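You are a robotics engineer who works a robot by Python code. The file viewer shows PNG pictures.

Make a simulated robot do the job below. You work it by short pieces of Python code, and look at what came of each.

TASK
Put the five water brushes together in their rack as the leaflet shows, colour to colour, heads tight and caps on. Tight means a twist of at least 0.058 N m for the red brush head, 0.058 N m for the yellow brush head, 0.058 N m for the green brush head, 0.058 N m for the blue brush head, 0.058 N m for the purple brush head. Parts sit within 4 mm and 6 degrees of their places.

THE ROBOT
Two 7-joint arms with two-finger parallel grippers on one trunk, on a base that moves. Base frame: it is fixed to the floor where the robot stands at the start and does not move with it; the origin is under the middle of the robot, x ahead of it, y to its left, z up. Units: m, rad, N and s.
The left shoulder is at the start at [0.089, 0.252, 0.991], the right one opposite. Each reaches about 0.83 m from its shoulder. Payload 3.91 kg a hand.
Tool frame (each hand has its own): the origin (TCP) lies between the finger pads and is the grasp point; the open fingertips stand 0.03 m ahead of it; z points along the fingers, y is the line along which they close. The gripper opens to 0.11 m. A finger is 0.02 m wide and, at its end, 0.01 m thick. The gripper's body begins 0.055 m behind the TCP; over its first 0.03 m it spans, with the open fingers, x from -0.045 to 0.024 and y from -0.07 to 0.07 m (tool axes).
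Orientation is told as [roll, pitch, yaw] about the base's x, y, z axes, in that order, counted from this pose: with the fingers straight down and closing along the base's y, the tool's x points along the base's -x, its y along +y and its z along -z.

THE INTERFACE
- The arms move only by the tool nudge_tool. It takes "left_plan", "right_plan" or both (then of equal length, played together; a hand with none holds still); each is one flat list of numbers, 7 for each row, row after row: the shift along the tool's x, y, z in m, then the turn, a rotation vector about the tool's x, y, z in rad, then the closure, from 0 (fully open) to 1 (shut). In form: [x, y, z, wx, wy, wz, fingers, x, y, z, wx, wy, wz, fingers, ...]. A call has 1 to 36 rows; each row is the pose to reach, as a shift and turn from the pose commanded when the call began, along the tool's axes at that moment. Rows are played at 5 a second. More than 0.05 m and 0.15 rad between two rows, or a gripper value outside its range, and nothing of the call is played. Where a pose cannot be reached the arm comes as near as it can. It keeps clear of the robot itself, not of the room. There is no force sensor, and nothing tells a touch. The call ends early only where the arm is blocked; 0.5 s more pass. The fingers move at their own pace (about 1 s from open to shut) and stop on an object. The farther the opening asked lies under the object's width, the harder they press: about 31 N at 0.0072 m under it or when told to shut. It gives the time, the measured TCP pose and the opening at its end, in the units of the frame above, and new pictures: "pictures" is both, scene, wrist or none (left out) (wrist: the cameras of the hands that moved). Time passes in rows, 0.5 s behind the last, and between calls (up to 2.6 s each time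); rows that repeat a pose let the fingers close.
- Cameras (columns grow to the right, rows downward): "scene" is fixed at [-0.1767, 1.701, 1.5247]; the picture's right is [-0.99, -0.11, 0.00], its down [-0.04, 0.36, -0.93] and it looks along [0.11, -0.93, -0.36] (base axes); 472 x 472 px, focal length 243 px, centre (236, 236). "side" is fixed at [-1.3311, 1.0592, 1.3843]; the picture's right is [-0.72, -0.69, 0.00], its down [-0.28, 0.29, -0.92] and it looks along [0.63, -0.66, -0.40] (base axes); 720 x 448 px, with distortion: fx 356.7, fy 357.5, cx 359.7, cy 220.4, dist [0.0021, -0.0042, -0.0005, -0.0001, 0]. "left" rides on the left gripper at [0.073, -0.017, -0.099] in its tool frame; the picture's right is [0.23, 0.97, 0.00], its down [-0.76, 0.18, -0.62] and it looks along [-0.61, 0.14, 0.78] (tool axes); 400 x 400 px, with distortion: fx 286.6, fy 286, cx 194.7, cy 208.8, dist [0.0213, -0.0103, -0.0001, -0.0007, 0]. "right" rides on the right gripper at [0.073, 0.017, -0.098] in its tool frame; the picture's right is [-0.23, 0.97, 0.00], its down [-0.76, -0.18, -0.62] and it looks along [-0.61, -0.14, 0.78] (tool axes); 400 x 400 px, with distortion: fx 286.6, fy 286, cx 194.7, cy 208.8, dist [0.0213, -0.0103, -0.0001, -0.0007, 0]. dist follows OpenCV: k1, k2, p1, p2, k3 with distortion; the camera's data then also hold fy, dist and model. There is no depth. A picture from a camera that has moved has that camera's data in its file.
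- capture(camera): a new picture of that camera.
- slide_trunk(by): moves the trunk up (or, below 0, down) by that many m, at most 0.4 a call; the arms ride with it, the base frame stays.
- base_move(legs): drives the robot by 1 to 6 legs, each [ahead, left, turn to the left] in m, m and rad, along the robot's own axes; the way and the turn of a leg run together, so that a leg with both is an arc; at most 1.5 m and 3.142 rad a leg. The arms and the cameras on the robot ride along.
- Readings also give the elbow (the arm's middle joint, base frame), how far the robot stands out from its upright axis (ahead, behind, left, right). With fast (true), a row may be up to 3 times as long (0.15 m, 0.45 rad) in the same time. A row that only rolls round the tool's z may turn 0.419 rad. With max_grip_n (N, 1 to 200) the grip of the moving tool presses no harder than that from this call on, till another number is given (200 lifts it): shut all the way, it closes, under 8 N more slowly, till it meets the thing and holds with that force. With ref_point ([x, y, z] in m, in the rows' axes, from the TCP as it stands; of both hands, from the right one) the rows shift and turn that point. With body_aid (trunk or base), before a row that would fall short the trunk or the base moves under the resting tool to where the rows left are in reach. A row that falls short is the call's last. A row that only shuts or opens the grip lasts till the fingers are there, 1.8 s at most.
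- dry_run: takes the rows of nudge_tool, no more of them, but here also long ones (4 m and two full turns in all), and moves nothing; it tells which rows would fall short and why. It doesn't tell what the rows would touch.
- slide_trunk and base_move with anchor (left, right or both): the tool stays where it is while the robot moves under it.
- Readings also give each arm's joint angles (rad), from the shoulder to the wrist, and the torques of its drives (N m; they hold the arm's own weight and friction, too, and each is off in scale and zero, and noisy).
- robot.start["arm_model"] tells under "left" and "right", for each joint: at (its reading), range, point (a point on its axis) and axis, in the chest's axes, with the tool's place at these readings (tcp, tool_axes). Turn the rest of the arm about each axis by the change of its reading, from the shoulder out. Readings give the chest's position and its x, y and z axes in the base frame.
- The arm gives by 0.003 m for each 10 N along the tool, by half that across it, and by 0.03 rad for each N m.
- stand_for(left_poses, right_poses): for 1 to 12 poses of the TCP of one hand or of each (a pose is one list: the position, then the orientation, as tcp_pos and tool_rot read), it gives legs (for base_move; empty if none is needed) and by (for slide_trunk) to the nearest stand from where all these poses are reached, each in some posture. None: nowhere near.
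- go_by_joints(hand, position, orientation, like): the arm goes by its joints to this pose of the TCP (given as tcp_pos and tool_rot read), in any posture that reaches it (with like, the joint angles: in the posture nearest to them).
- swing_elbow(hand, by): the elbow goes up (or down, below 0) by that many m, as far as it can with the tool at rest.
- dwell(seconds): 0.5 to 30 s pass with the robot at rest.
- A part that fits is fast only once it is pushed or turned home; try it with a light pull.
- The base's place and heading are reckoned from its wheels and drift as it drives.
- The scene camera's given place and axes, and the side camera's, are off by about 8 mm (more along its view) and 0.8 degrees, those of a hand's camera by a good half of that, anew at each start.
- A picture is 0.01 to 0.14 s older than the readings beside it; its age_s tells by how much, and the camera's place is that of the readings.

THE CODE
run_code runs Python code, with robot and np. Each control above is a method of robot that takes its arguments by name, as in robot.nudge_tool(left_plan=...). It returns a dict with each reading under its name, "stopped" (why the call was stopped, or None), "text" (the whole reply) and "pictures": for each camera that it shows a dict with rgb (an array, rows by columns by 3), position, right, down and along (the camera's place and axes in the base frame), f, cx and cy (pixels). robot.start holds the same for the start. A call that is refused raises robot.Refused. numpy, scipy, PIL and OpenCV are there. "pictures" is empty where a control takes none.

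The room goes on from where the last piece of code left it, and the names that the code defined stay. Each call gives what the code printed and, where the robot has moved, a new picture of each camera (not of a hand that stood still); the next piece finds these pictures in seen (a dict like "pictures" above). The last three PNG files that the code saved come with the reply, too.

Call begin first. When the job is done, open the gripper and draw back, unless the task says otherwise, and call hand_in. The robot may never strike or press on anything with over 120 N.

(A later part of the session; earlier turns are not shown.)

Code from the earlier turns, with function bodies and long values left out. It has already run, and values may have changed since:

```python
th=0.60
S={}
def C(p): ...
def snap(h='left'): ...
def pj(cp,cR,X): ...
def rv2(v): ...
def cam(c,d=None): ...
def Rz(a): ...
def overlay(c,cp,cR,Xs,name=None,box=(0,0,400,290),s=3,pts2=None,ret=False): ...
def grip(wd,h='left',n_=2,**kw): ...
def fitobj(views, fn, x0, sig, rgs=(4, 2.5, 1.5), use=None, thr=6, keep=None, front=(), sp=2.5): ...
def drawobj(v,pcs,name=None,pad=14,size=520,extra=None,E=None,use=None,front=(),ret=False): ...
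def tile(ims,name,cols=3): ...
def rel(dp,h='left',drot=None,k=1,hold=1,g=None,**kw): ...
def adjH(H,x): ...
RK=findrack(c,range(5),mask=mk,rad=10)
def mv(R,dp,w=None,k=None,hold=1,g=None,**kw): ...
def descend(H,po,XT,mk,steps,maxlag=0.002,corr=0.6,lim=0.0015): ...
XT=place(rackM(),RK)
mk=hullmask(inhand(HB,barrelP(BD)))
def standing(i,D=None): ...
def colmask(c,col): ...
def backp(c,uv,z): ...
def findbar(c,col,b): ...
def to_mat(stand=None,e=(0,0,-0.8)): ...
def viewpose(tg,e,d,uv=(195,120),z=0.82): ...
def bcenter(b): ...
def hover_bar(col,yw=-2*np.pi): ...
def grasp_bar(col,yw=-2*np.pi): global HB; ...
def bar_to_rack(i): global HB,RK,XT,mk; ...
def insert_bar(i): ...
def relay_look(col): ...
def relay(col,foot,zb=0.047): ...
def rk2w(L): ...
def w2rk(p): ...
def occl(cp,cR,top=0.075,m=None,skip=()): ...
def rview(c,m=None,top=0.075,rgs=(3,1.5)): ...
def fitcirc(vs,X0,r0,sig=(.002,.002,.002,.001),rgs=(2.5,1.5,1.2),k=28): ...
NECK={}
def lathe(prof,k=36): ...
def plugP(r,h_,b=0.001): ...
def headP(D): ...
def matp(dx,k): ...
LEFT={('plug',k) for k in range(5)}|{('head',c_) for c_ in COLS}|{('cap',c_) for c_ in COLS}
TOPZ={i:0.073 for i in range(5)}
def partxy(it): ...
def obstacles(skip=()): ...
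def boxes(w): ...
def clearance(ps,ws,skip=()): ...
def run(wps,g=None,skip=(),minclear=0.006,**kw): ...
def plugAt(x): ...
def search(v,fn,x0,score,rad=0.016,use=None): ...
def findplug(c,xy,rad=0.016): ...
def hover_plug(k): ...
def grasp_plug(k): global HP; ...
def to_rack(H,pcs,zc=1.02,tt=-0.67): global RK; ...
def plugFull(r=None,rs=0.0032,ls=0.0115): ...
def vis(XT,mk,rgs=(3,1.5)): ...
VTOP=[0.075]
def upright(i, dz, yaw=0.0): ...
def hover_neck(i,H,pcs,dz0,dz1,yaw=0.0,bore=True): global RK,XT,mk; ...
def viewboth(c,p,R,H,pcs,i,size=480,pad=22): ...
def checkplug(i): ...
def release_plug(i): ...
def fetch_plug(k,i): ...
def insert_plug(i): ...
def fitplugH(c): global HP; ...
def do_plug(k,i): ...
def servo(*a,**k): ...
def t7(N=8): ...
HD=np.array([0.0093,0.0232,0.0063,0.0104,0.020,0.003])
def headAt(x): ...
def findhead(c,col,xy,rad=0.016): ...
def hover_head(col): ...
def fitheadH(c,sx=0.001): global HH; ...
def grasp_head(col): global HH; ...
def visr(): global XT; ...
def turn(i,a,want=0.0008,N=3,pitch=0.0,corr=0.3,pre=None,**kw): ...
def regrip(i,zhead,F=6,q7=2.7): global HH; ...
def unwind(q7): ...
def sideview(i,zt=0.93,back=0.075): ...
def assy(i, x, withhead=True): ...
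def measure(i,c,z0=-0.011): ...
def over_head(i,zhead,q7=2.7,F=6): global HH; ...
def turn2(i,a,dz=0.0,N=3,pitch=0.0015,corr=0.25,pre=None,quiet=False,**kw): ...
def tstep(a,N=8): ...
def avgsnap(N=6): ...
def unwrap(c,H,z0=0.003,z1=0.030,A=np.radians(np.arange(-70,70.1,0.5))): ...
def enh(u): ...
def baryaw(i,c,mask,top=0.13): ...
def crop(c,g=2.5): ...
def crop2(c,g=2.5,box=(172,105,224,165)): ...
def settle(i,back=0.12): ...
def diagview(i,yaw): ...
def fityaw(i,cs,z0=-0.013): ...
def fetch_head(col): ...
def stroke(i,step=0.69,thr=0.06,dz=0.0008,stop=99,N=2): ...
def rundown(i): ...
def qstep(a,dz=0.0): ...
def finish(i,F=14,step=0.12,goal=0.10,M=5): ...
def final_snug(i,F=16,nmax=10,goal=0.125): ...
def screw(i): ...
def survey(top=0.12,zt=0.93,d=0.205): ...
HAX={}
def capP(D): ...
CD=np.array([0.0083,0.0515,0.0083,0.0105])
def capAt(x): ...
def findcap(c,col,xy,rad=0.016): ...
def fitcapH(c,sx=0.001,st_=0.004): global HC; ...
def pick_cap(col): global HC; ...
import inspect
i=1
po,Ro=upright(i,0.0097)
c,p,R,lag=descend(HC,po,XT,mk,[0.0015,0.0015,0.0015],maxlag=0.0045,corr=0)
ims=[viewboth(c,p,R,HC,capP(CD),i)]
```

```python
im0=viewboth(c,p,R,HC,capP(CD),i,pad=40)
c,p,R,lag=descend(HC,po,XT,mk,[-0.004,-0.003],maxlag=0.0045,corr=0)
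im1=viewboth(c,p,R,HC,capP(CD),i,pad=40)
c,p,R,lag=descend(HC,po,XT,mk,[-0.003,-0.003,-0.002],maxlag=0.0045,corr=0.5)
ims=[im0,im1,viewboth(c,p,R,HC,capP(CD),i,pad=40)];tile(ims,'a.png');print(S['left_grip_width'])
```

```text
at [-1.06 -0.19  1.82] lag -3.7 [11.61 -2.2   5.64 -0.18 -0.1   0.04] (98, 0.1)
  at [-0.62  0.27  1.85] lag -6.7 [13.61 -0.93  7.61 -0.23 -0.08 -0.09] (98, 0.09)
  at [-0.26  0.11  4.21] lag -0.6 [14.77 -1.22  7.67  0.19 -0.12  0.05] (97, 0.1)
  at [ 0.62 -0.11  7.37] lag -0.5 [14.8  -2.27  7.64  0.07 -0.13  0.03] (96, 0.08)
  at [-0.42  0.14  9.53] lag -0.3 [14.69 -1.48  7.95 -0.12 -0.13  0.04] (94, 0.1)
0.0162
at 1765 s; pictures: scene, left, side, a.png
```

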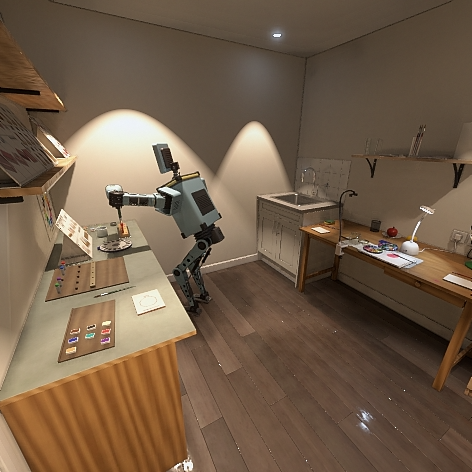

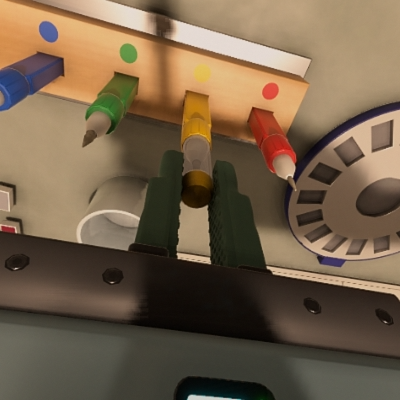

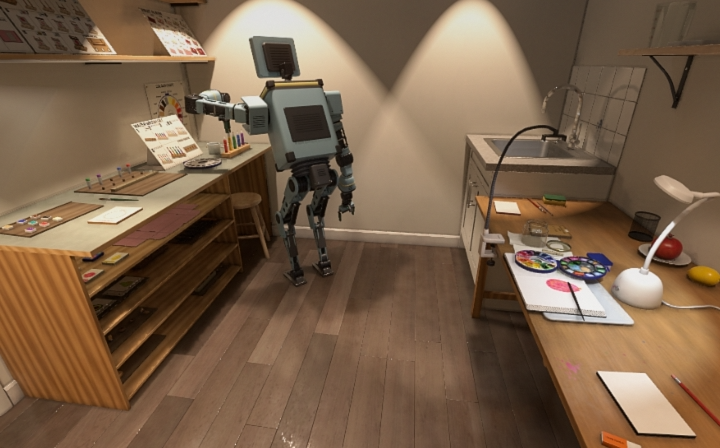

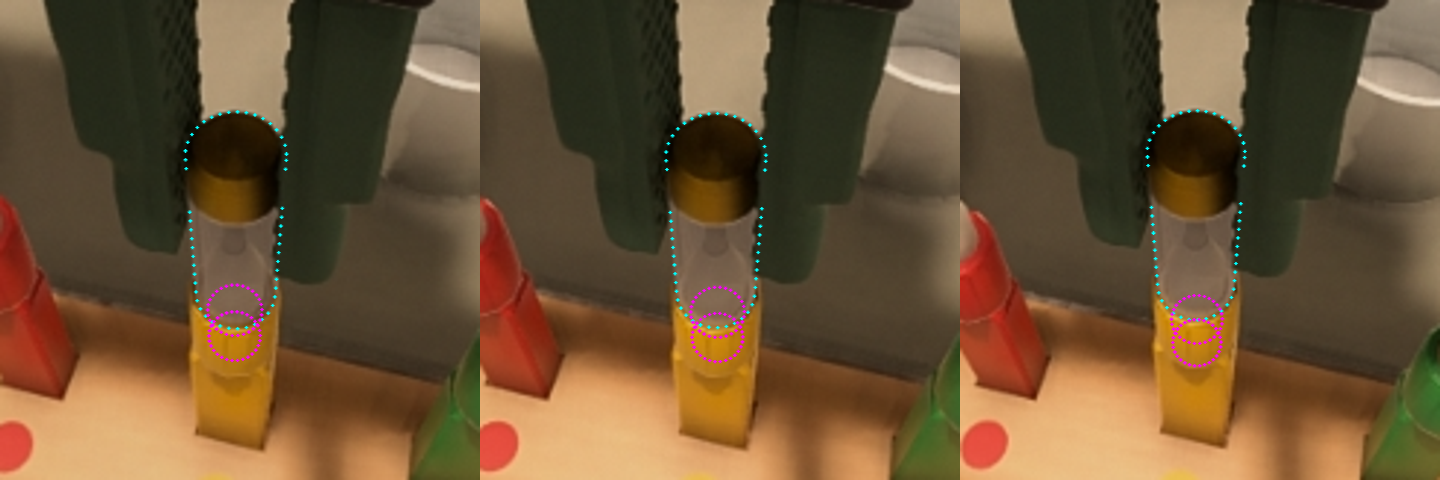

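```python
c,p,R,lag=descend(HC,po,XT,mk,[0.003,0.003,0.002,0.002],maxlag=0.0015,corr=0.5)
```

```text
at [-0.36  0.23  6.25] lag -0.3 [14.6  -1.98  7.53  0.13 -0.09  0.03] (97, 0.09)
  at [-0.27  0.04  3.62] lag 0.1 [14.14 -2.16  7.82 -0.3  -0.1   0.05] (98, 0.09)
  at [ 0.25 -0.42  2.13] lag 0.6 [13.98 -1.48  7.8   0.07 -0.13  0.14] (96, 0.12)
  at [ 0.18 -0.45  1.86] lag 2.4 [12.08 -2.54  6.46 -0.12 -0.18  0.16] (97, 0.09)
at 1768 s; pictures: scene, left, side
```

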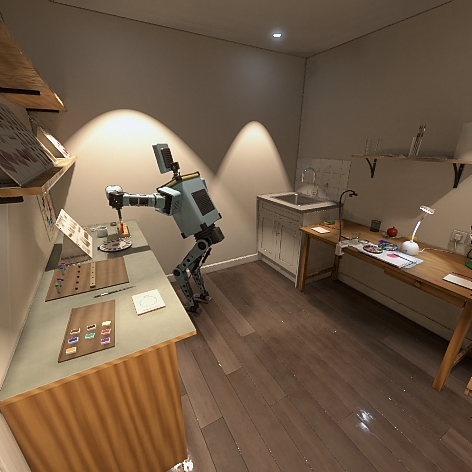

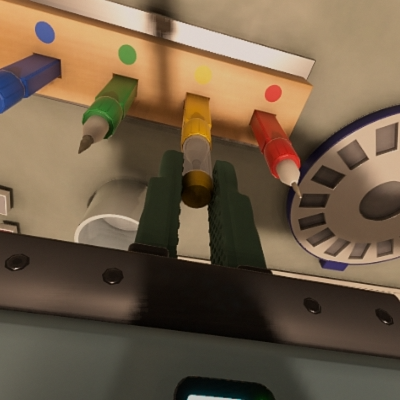

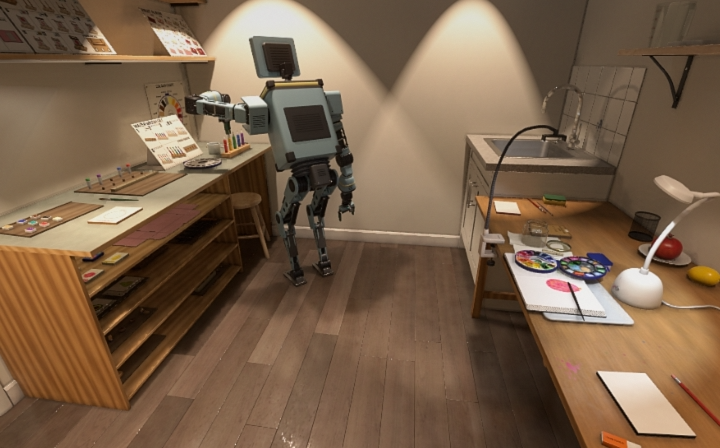

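```python
rel([0,0,0.0018]);grip(0.034);TOPZ[i]=0.137;VTOP[0]=0.136
rel([0,0,0.05],k=5)
tt=C(rk2w(NECK[i]))
run([((tt[0]-0.09,tt[1],1.035),(0,0,0)),((tt[0]-0.11,tt[1],1.0),(0,-0.75,0)),((tt[0]-0.085,tt[1]-0.004,0.95),(0,-0.75,0))],g=1-0.06/0.11)
c=snap()
cp,cR=cam(c);uv=pj(cp,cR,rk2w(NECK[i]+[0,0,0.012]))[0].astype(int);print(uv)
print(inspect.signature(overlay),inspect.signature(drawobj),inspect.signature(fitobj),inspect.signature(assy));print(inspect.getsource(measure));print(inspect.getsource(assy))
im=overlay(c,cp,cR,rk2w(NECK[i])[None],box=(uv[0]-60,uv[1]-60,uv[0]+60,uv[1]+60),s=7);tile([im],'a.png')
```

```text
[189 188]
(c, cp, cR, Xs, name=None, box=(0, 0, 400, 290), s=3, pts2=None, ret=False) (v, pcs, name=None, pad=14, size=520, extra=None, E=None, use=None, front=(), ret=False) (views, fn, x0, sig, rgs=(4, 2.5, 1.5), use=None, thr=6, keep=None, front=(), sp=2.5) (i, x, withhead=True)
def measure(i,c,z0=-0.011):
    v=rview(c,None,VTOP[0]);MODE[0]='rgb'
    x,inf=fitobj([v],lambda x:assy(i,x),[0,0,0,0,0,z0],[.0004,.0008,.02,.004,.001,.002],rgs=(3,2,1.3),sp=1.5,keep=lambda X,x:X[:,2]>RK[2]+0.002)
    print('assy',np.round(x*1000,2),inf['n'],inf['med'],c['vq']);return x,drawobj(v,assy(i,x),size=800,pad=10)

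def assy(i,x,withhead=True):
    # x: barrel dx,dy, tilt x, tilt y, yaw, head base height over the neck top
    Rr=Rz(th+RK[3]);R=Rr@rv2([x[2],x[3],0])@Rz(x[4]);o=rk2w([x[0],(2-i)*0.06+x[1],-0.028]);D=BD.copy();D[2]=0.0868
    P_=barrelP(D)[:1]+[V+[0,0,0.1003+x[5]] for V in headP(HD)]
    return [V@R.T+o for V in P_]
at 1774 s; pictures: scene, left, side, a.png
```

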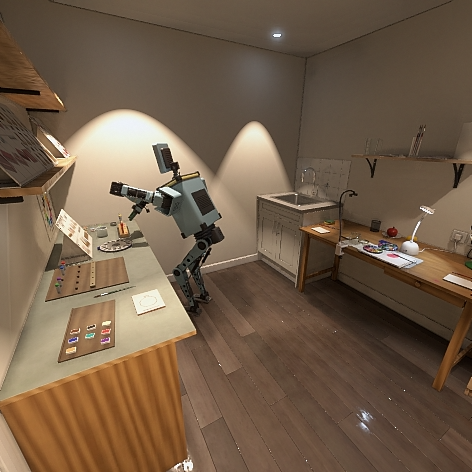

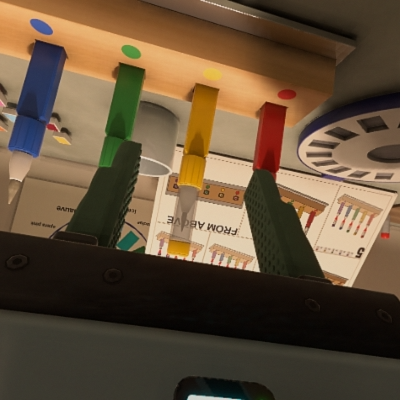

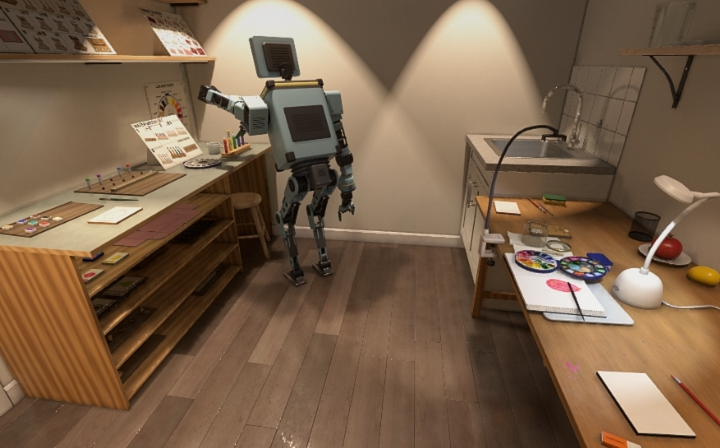

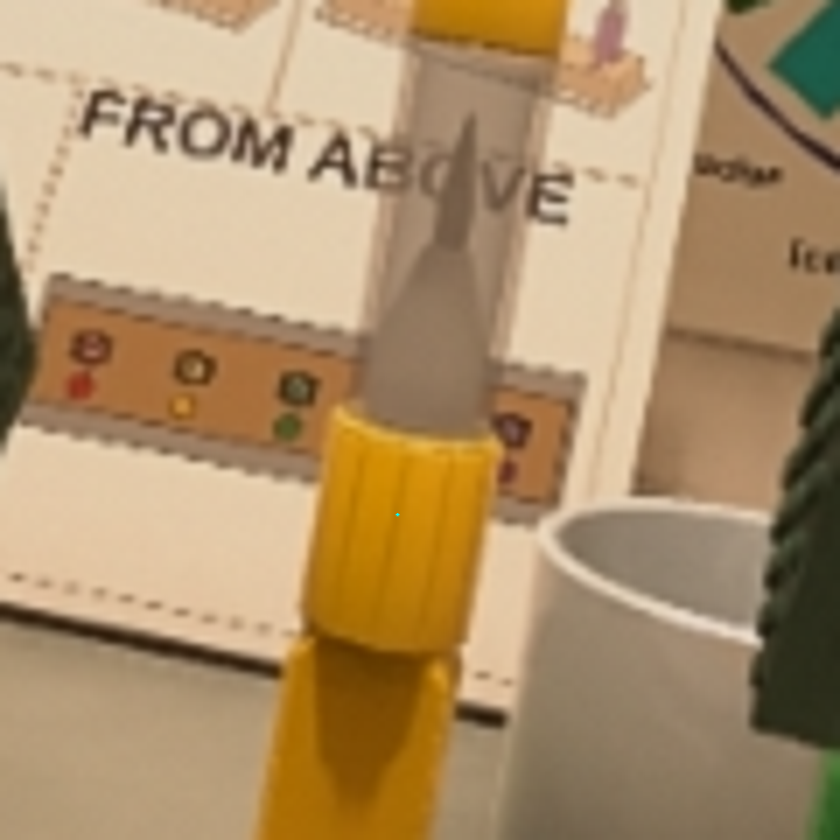

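```python
x,im=measure(i,c,z0=HAX[i][2]);print(HD)
v=rview(c,None,VTOP[0])
def capW(i,x):
    R=Rz(th+RK[3])@rv2([x[2],x[3],0]);o=rk2w([x[0],(2-i)*0.06+x[1],0.0723+x[4]])
    return [V@R.T+o for V in capP(CD)]
xc,inf=fitobj([v],lambda x:capW(i,x),[0,0,0,0,0.011],[.0005,.001,.005,.02,.002],rgs=(3,2,1.3),sp=1.2,thr=4)
print(xc*1000,inf['n'],inf['med'])
im2=drawobj(v,capW(i,xc),size=800,pad=10)
from PIL import Image
a=c['rgb'][uv[1]-22:uv[1]+22,uv[0]-22:uv[0]+22][::-1,::-1]
im3=np.array(Image.fromarray(np.ascontiguousarray(a)).resize((800,800),Image.LANCZOS))
tile([im,im2],'a.png');Image.fromarray(im3).save('b.png')
```

```text
assy [ -0.22   0.49   1.89  -1.32  -0.08 -12.99] 159 0.28 (100, 0.11)
[0.0095 0.0232 0.0063 0.0104 0.02   0.003 ]
[-0.0307  0.2905 -0.0083  0.1719 11.2255] 117 0.11
at 1774 s; pictures: a.png, b.png
```

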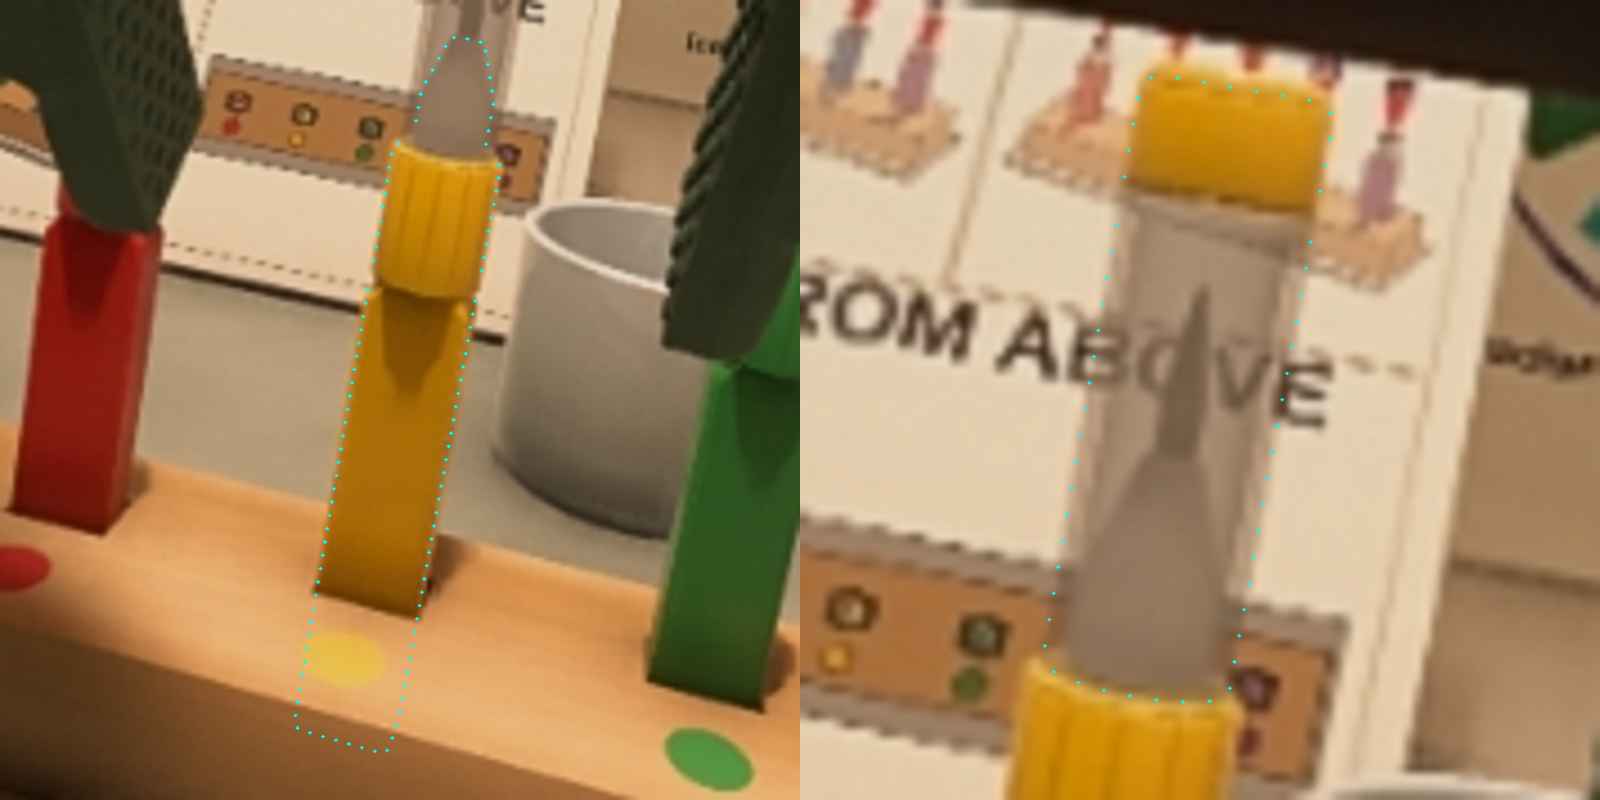

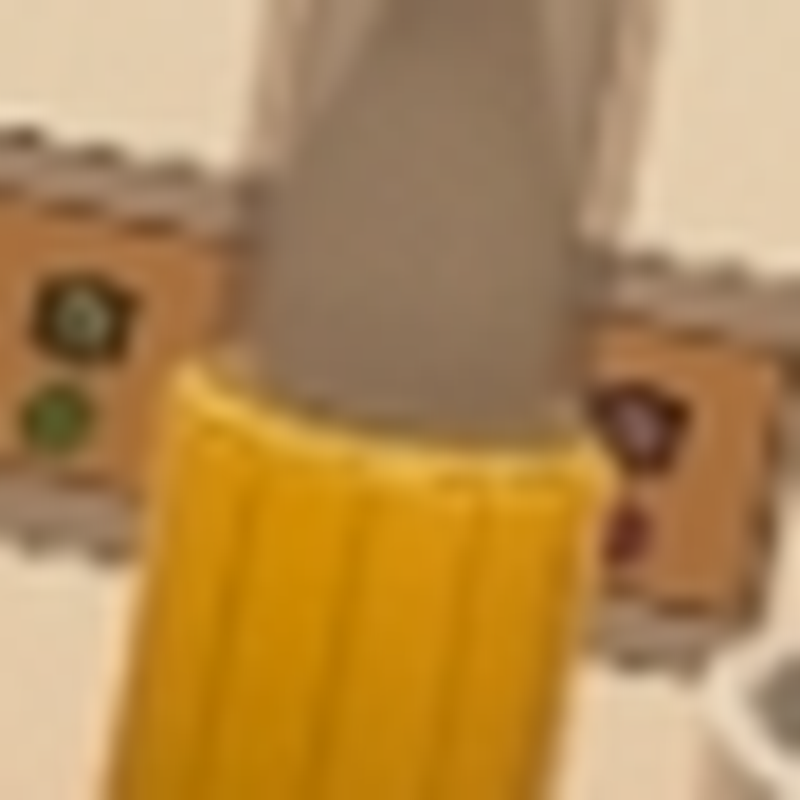

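```python
CAPZ=0.0112
col='green';ct=partxy(('cap',col))[1];print(ct,[ (k,np.round(partxy(k),3)) for k in LEFT])
to_mat(stand=(0.32,ct-0.01,-0.79),e=(0,0,0))
ims=pick_cap(col);tile(ims,'a.png')
```

```text
0.16802507753435636 [(('cap', 'purple'), array([1.104, 0.1  ])), (('cap', 'red'), array([ 1.106, -0.104])), (('cap', 'green'), array([1.103, 0.168])), (('cap', 'blue'), array([ 1.105, -0.036]))]
base [ 0.328   0.1461 -0.834 ] 
cap [1099.29  165.43  810.      8.25] 0.7 90 0.2
cap [1099.23  165.78  810.      8.35] 0.7 124 0.2
cap [1099.58  165.97  810.      8.37] None 141 0.24
before [ 0.1607 -0.2329 56.0311]
w 0.0164 z 56.08191200307089
cap in hand [ 0.14 -0.14  0.   -0.3 ] 88 0.26
w 0.0164 [ 0.3175 -0.1439 56.0565]
at 1793 s; pictures: scene, right, left, side, a.png
```

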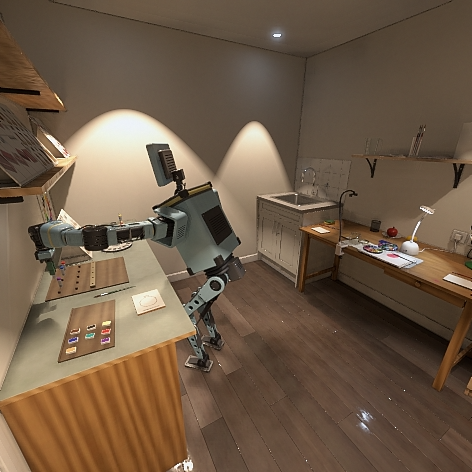

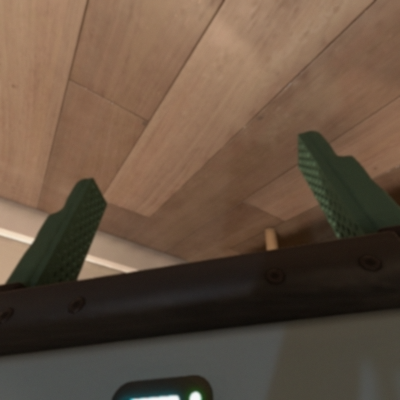

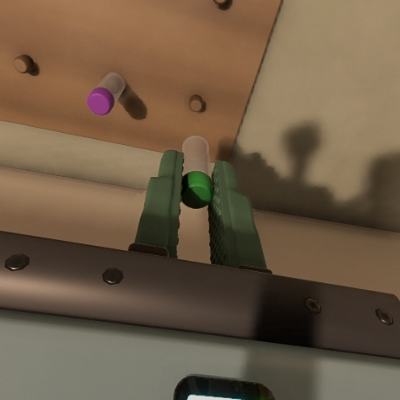

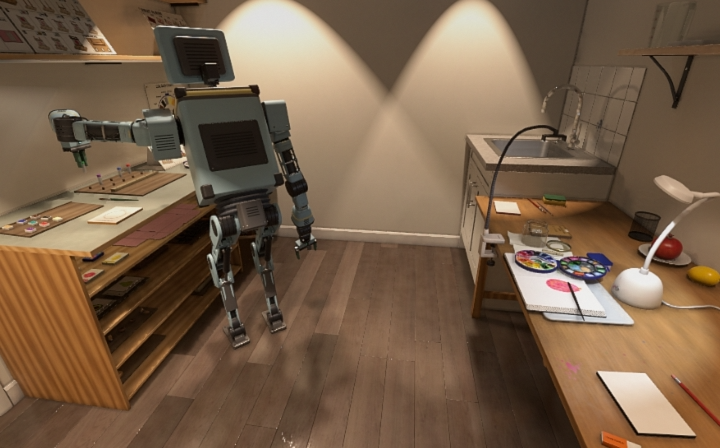

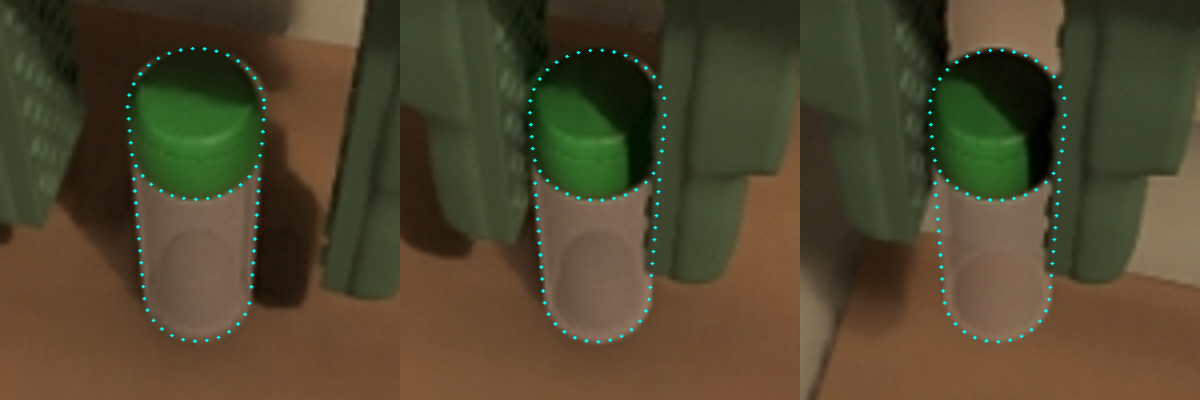

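```python
def cap_over(i):
    global po,Ro
    c=to_rack(HC,capP(CD),zc=1.06)
    hover_neck(i,HC,capP(CD),0.068,0.055,bore=False)
    c=snap();im=fitcapH(c)
    c,p,R=servo(HC,*upright(i,0.054),XT,mk,tol=0.00025,gain=0.6,it=4,quiet=True)
    ims=[im,viewboth(c,p,R,HC,capP(CD),i,size=400)]
    po,Ro=upright(i,CAPZ)
    c,p,R,lag=descend(HC,po,XT,mk,[0.007,0.007,0.007],maxlag=0.002);assert lag<0.002
    c,p,R=servo(HC,*upright(i,0.030),XT,mk,tol=0.00025,gain=0.6,it=6,quiet=True)
    ims.append(viewboth(c,p,R,HC,capP(CD),i,size=400));tile(ims,'a.png')
i=2;cap_over(i)
```

```text
base [ 0.1994 -0.4435 -0.777 ] 
dots ['red', 'green', 'blue', 'purple'] [ 0.7412 -0.6628  0.8395 -0.01  ]
rack [ 0.7413 -0.6627  0.8395 -0.0091] 131 0.07
dots ['red', 'green', 'blue', 'purple'] [ 0.7411 -0.6623  0.8395 -0.0101]
rack [ 0.7412 -0.6623  0.8396 -0.0096] 124 0.08
  servo 5 [-0.18 -0.42 -0.58] [-1.5  1.6 -1.1] (121, 0.08)
cap in hand [-0.04 -0.02  0.   -3.22] 88 0.25
  servo 1 [0.43 0.35 0.42] [-1.9 -1.  -1.7] (122, 0.1)
  at [-0.49 -0.68 35.77] lag 0.4 [16.78 -0.86  7.91 -0.78 -0.09  0.09] (124, 0.09)
  at [ 0.12  0.54 29.41] lag 1.0 [16.15 -1.17  8.   -0.67 -0.08  0.14] (123, 0.1)
  at [-0.05  0.67 22.17] lag 0.8 [16.79 -0.54  7.52 -0.37 -0.13  0.11] (124, 0.08)
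  servo 2 [-0.1   0.09  0.36] [-1.7 -1.5 -1.4] (123, 0.08)
at 1811 s; pictures: scene, right, left, side, a.png
```

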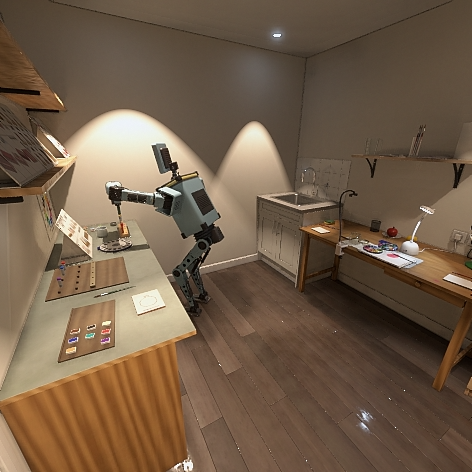

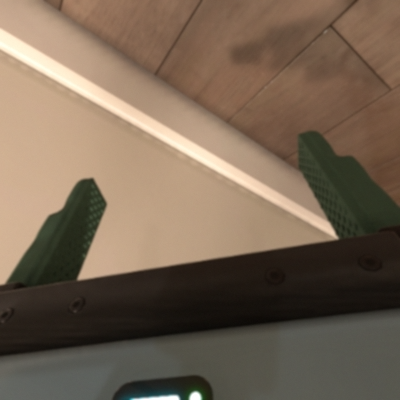

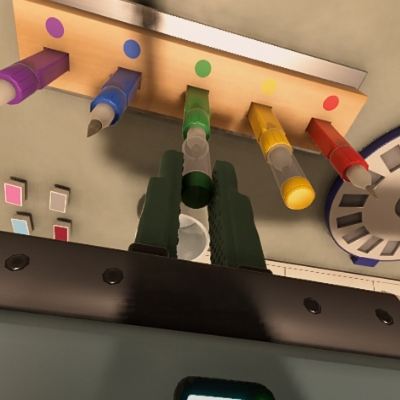

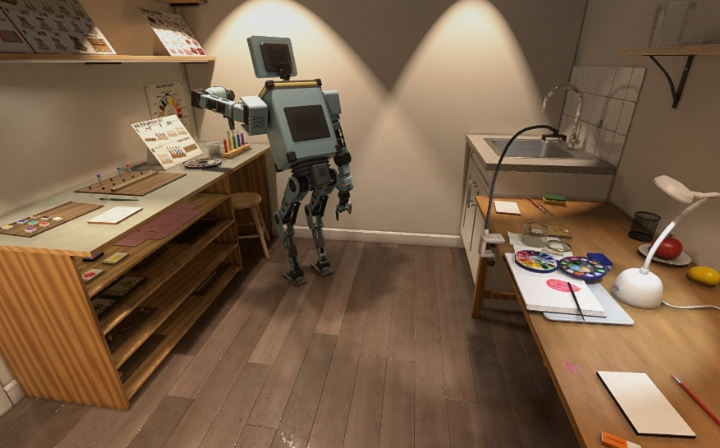

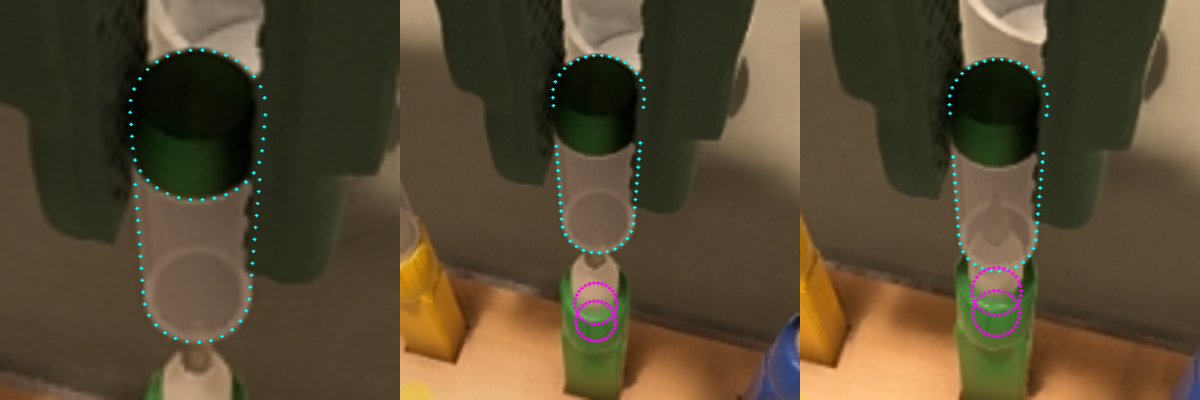

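```python
def cap_home(i):
    c,p,R,lag=descend(HC,po,XT,mk,[0.004,0.003,0.003,0.003,0.002,0.002,0.002,0.002,0.0015],maxlag=0.0022)
    h=(p+R@HC[0]-po)[2];assert h<0.002,h
    c,p,R,lag2=descend(HC,po,XT,mk,[0.0015,0.0015,0.0015],maxlag=0.0065-lag,corr=0)
    im0=viewboth(c,p,R,HC,capP(CD),i,pad=40)
    c,p,R,l_=descend(HC,po,XT,mk,[-(lag+lag2-0.0005)/2]*2,maxlag=0.0045,corr=0)
    im1=viewboth(c,p,R,HC,capP(CD),i,pad=40)
    c,p,R,l_=descend(HC,po,XT,mk,[-0.003,-0.003,-0.002],maxlag=0.0045,corr=0.5)
    tile([im0,im1,viewboth(c,p,R,HC,capP(CD),i,pad=40)],'a.png');print(S['left_grip_width'])
cap_home(i)
```

```text
at [ 0.14 -0.15 14.64] lag 0.2 [16.66 -0.76  7.69 -0.33 -0.11  0.16] (124, 0.09)
  at [-0.04 -1.05 11.99] lag 0.5 [16.36 -1.58  7.92 -0.96 -0.11  0.17] (125, 0.1)
  at [ 0.24 -0.11  8.45] lag 0.0 [16.79 -0.65  7.65 -0.38 -0.12  0.1 ] (124, 0.09)
  at [0.31 0.03 5.1 ] lag -0.3 [16.98 -0.71  7.85 -0.54 -0.16  0.19] (123, 0.1)
  at [ 0.23 -0.08  3.05] lag -0.4 [16.53 -0.54  7.7  -0.22 -0.1   0.16] (123, 0.12)
  at [-1.17 -0.38  0.84] lag -0.6 [16.63 -1.22  8.12 -0.91 -0.07  0.06] (123, 0.1)
  at [-0.69  0.54  0.47] lag 1.0 [14.61 -0.9   6.66 -0.19 -0.17  0.17] (122, 0.1)
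  at [-0.16 -0.12  0.26] lag 2.8 [14.21 -1.51  6.21 -0.08 -0.22  0.14] (120, 0.09)
  at [-0.18  0.04  0.18] lag 1.4 [12.54 -1.29  4.93 -0.06 -0.24  0.06] (121, 0.09)
  at [-0.42 -0.44  0.19] lag 2.9 [12.18 -1.41  4.08  0.22 -0.21  0.18] (123, 0.1)
  at [-0.46 -0.37  0.18] lag 4.4 [11.14 -0.95  3.59 -0.01 -0.12  0.12] (123, 0.09)
  at [-0.14 -0.25  0.25] lag -3.3 [13.64 -0.9   5.15  0.32 -0.12  0.02] (122, 0.09)
  at [-0.1  -0.1   0.36] lag -6.5 [15.82 -1.55  7.17 -0.34 -0.06  0.1 ] (121, 0.1)
  at [0.48 0.69 2.14] lag -1.2 [16.8  -0.36  7.29 -0.46 -0.04 -0.24] (122, 0.09)
  at [0.48 0.62 5.14] lag -1.2 [17.69 -1.29  7.35 -1.02 -0.01 -0.16] (123, 0.11)
  at [0.3  0.46 7.31] lag -1.0 [17.52 -1.48  8.05 -0.9   0.   -0.11] (123, 0.1)
0.0164
at 1822 s; pictures: scene, left, side, a.png
```

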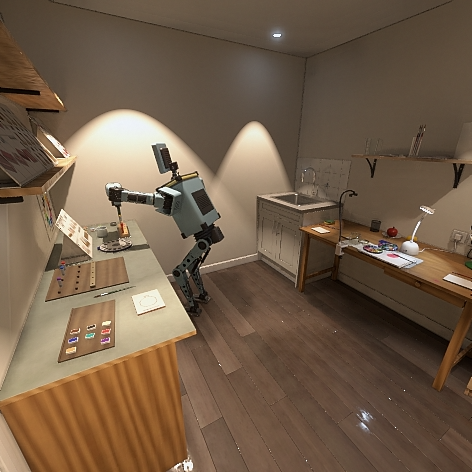

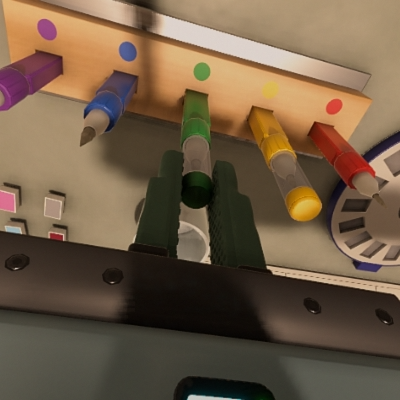

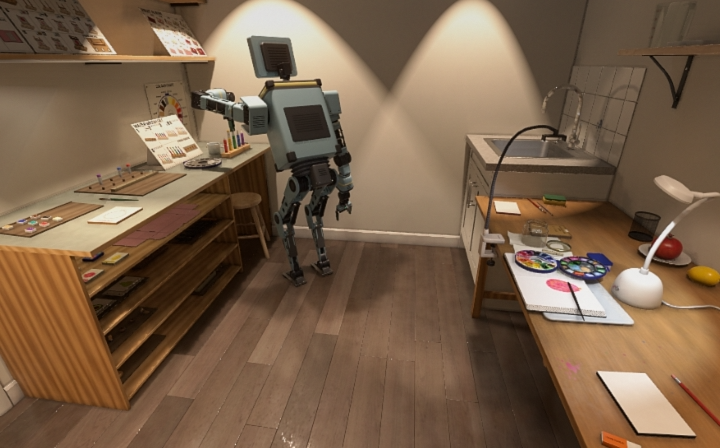

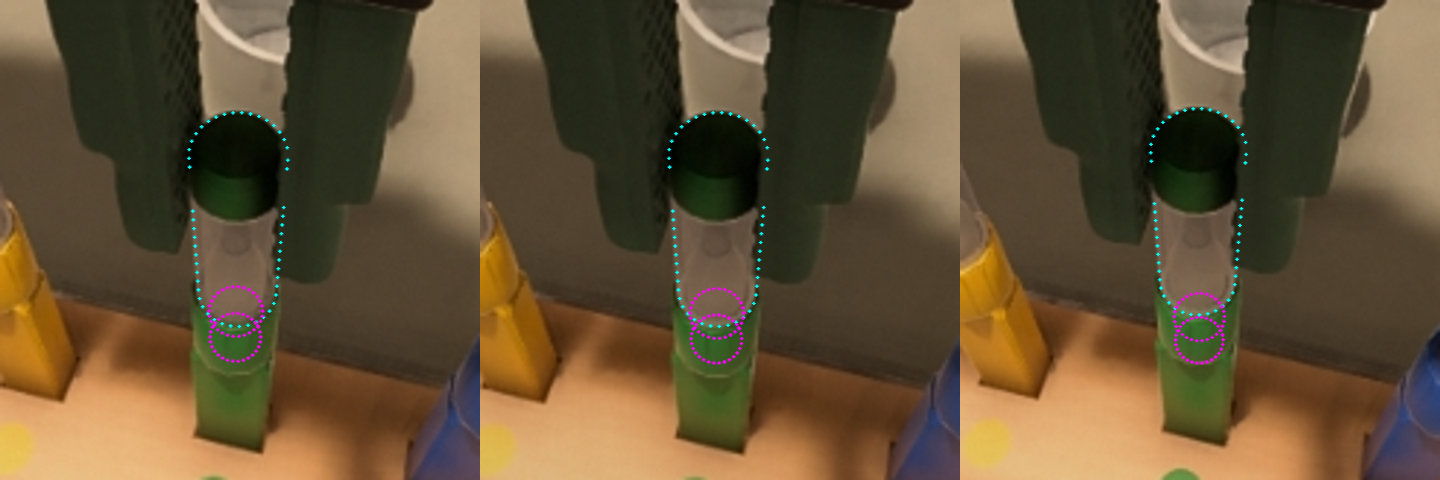

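```python
def cap_leave(i):
    c,p,R,lag=descend(HC,po,XT,mk,[0.003,0.002,0.002,0.0015,0.0015],maxlag=0.0014,corr=0.5)
    h=(p+R@HC[0]-po)[2];assert h<0.0015 and lag>0.001,(h,lag)
    rel([0,0,lag-0.0005]);grip(0.034);TOPZ[i]=0.137
    rel([0,0,0.055],k=5);return snap()
def next_cap(col):
    ct=partxy(('cap',col))[1]
    to_mat(stand=(0.32,ct-0.01,-0.79),e=(0,0,0))
    return pick_cap(col)
c=cap_leave(i);im=c['rgb'][::-1,::-1]
ims=next_cap('purple');tile([np.ascontiguousarray(im)]+ims,'a.png')
```

```text
at [0.39 0.26 3.87] lag -0.4 [16.93 -0.48  8.04 -0.75 -0.15  0.03] (120, 0.09)
  at [-0.33  0.41  3.04] lag 0.7 [16.81 -0.61  7.66 -0.63 -0.07 -0.04] (122, 0.09)
  at [0.71 0.07 1.01] lag 0.7 [17.49 -1.45  7.48 -0.93  0.04 -0.02] (120, 0.09)
  at [0.37 0.02 0.47] lag 1.7 [15.37 -2.04  6.7  -0.62 -0.12  0.09] (119, 0.09)
base [ 0.3197  0.0828 -0.78  ] 
cap [1100.88   99.09  810.      8.31] 0.7 90 0.18
cap [1100.12   99.26  810.      8.37] 0.7 126 0.26
cap [1099.57   98.73  810.      8.34] None 140 0.25
before [-0.5703 -0.2686 55.8044]
w 0.0166 z 57.152268981564006
cap in hand [0.19 0.15 0.   0.36] 91 0.11
w 0.0166 [ 0.005   0.1536 56.4783]
Traceback (most recent call last):
  File "code115", line 11, in <module>
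    ims=next_cap('purple');tile([np.ascontiguousarray(im)]+ims,'a.png')
                           ~~~~^^^^^^^^^^^^^^^^^^^^^^^^^^^^^^^^^^^^^^^^
  File "code29", line 55, in tile
    w=max(i.size[0] for i in ims);h_=max(i.size[1] for i in ims);cols=min(cols,len(ims))
  File "code29", line 55, in <genexpr>
    w=max(i.size[0] for i in ims);h_=max(i.size[1] for i in ims);cols=min(cols,len(ims))
          ~~~~~~^^^
TypeError: 'int' object is not subscriptable
at 1846 s; pictures: scene, right, left, side
```

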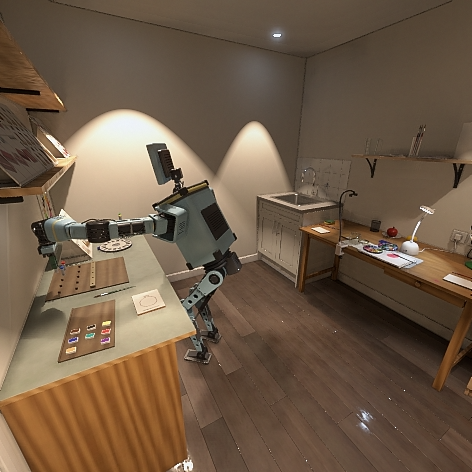

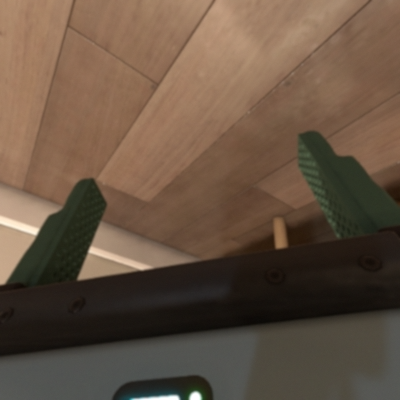

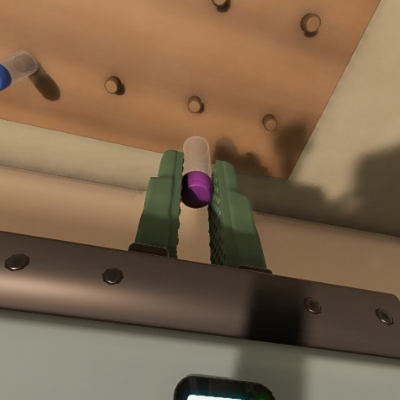

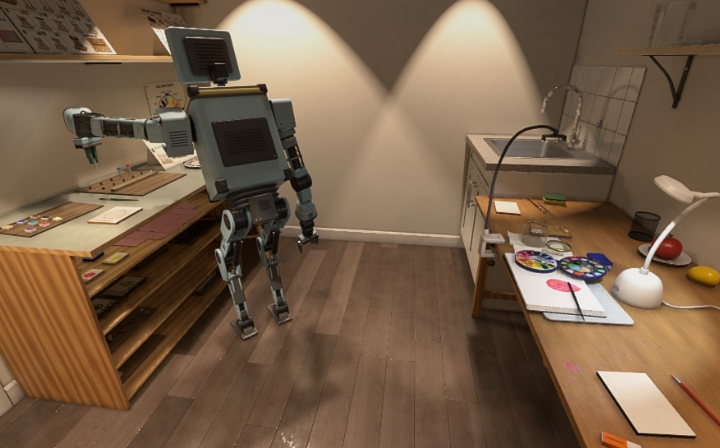

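```python
tile([Image.fromarray(np.ascontiguousarray(im))]+ims,'b.png')
i=4;cap_over(i)
```

```text
base [ 0.1824 -0.4577 -0.775 ] 
dots ['red', 'yellow', 'green', 'blue', 'purple'] [ 0.741  -0.6681  0.8396 -0.0064]
rack [ 0.7411 -0.6679  0.8402 -0.0078] 135 0.1
dots ['green', 'blue', 'purple'] [ 0.7406 -0.6678  0.8402 -0.0077]
rack [ 0.7407 -0.6676  0.8398 -0.0082] 96 0.08
  servo 3 [-0.48 -0.31  0.58] [-0.1  1.9 -1.3] (96, 0.09)
cap in hand [-0.01 -0.03  0.   -3.67] 91 0.11
  servo 0 [-0.34 -0.28 -0.46] [-0.1 -1.8 -1.3] (95, 0.08)
  at [-0.68  0.38 36.43] lag 0.2 [20.38  0.4   6.48 -0.55 -0.07  0.13] (95, 0.1)
  at [ 0.72  1.2  29.49] lag 0.3 [20.44  0.5   7.09 -0.4  -0.08  0.08] (94, 0.08)
  at [-0.1   0.07 23.52] lag 1.3 [20.29  0.02  6.48 -0.34 -0.16  0.17] (95, 0.09)
  servo 2 [-0.36  0.18  0.  ] [-0.6 -2.7 -0.9] (92, 0.09)
at 1862 s; pictures: scene, right, left, side, b.png, a.png
```

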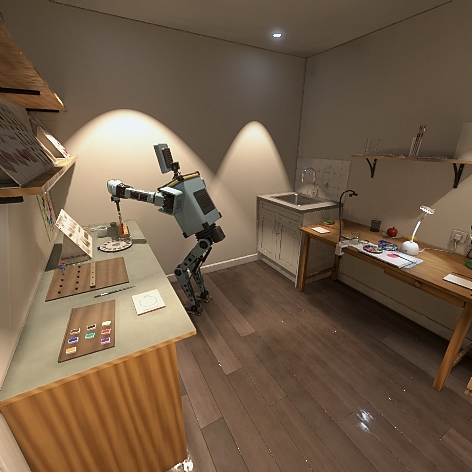

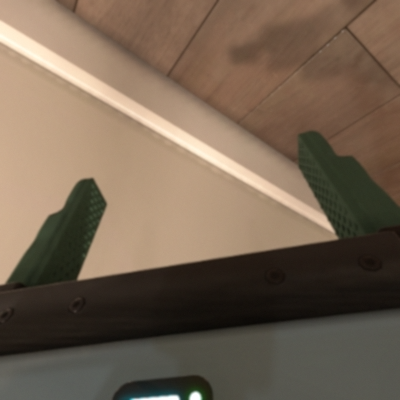

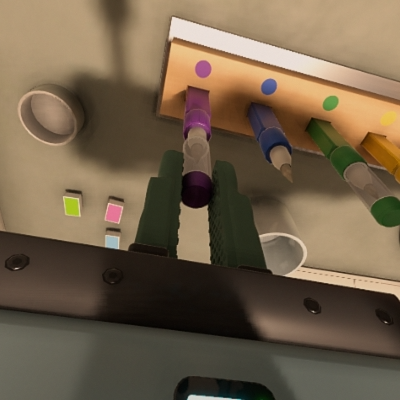

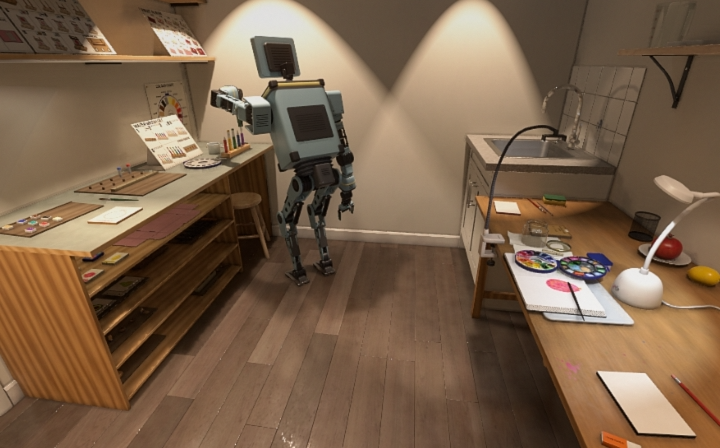

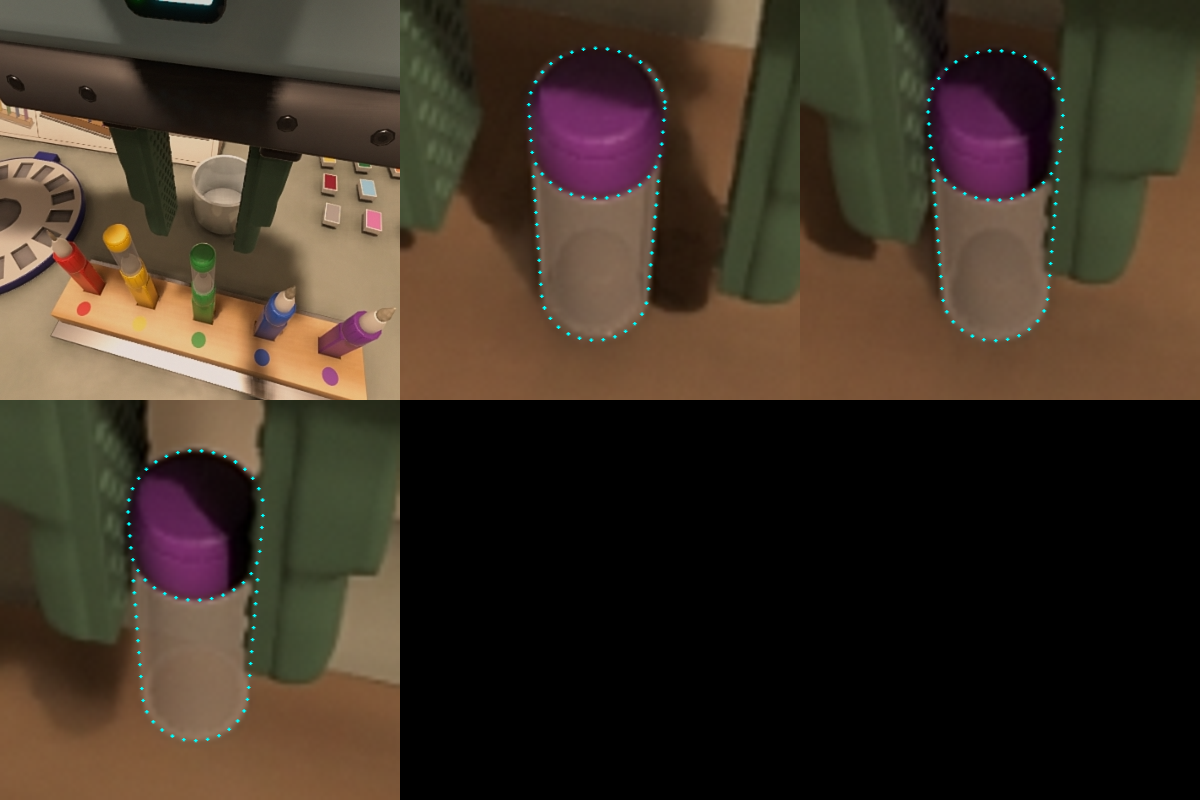

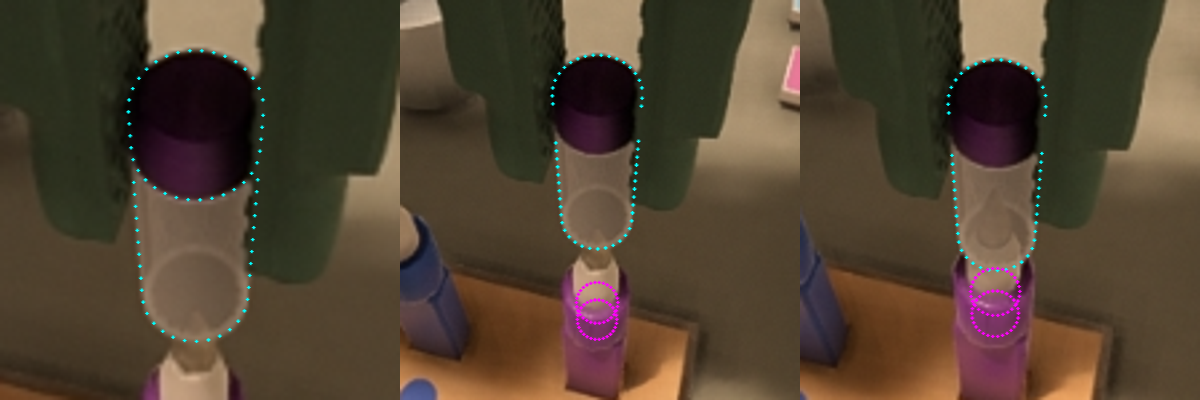

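```python
cap_home(i)
```

```text
at [-0.07 -0.47 14.03] lag -0.8 [20.26  0.7   6.64 -0.55 -0.11  0.09] (88, 0.1)
  at [ 0.02 -0.32 11.05] lag -0.7 [19.95  0.66  6.78 -0.67 -0.11  0.06] (86, 0.08)
  at [0.56 0.76 8.07] lag -0.7 [20.86  0.46  6.77 -0.82 -0.11  0.15] (86, 0.08)
  at [-0.19 -0.65  5.79] lag 0.0 [20.16 -0.1   6.92 -1.36 -0.11  0.14] (85, 0.1)
  at [0.31 0.15 3.68] lag -0.1 [20.08  0.33  6.61 -0.43 -0.04  0.18] (82, 0.09)
  at [-0.25 -0.7   1.6 ] lag -0.2 [20.09  0.5   6.83 -0.49 -0.1   0.13] (83, 0.09)
  at [0.17 0.2  0.55] lag 0.8 [19.34  0.37  6.18 -0.73 -0.04  0.03] (82, 0.1)
  at [-0.01  0.1   0.45] lag 2.7 [16.78  0.36  5.4  -0.33 -0.12  0.22] (81, 0.09)
  at [-0.06 -0.01  0.41] lag 1.5 [16.16 -0.14  4.36 -0.25 -0.12  0.14] (82, 0.09)
  at [-0.22 -0.01  0.39] lag 2.9 [14.71 -0.62  3.65  0.19 -0.06  0.18] (82, 0.1)
  at [-0.35 -0.05  0.22] lag 4.3 [13.51 -0.38  3.18  0.63 -0.08  0.3 ] (81, 0.1)
  at [-0.34 -0.09  0.32] lag -3.1 [16.4  -0.56  4.73 -0.24  0.02  0.11] (81, 0.08)
  at [-0.25  0.41  0.54] lag -6.1 [18.78 -0.46  5.98 -1.09 -0.12 -0.07] (83, 0.08)
  at [-0.23  0.55  1.93] lag -1.6 [20.62 -0.09  6.71 -1.1  -0.07 -0.03] (84, 0.09)
  at [-0.76 -0.39  5.39] lag -1.1 [20.72 -0.15  7.19 -1.    0.04  0.09] (84, 0.09)
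  at [-0.2  -0.65  6.6 ] lag -1.9 [20.9   0.57  6.8  -0.24 -0.13  0.17] (84, 0.07)
0.0166
at 1875 s; pictures: scene, left, side, a.png
```

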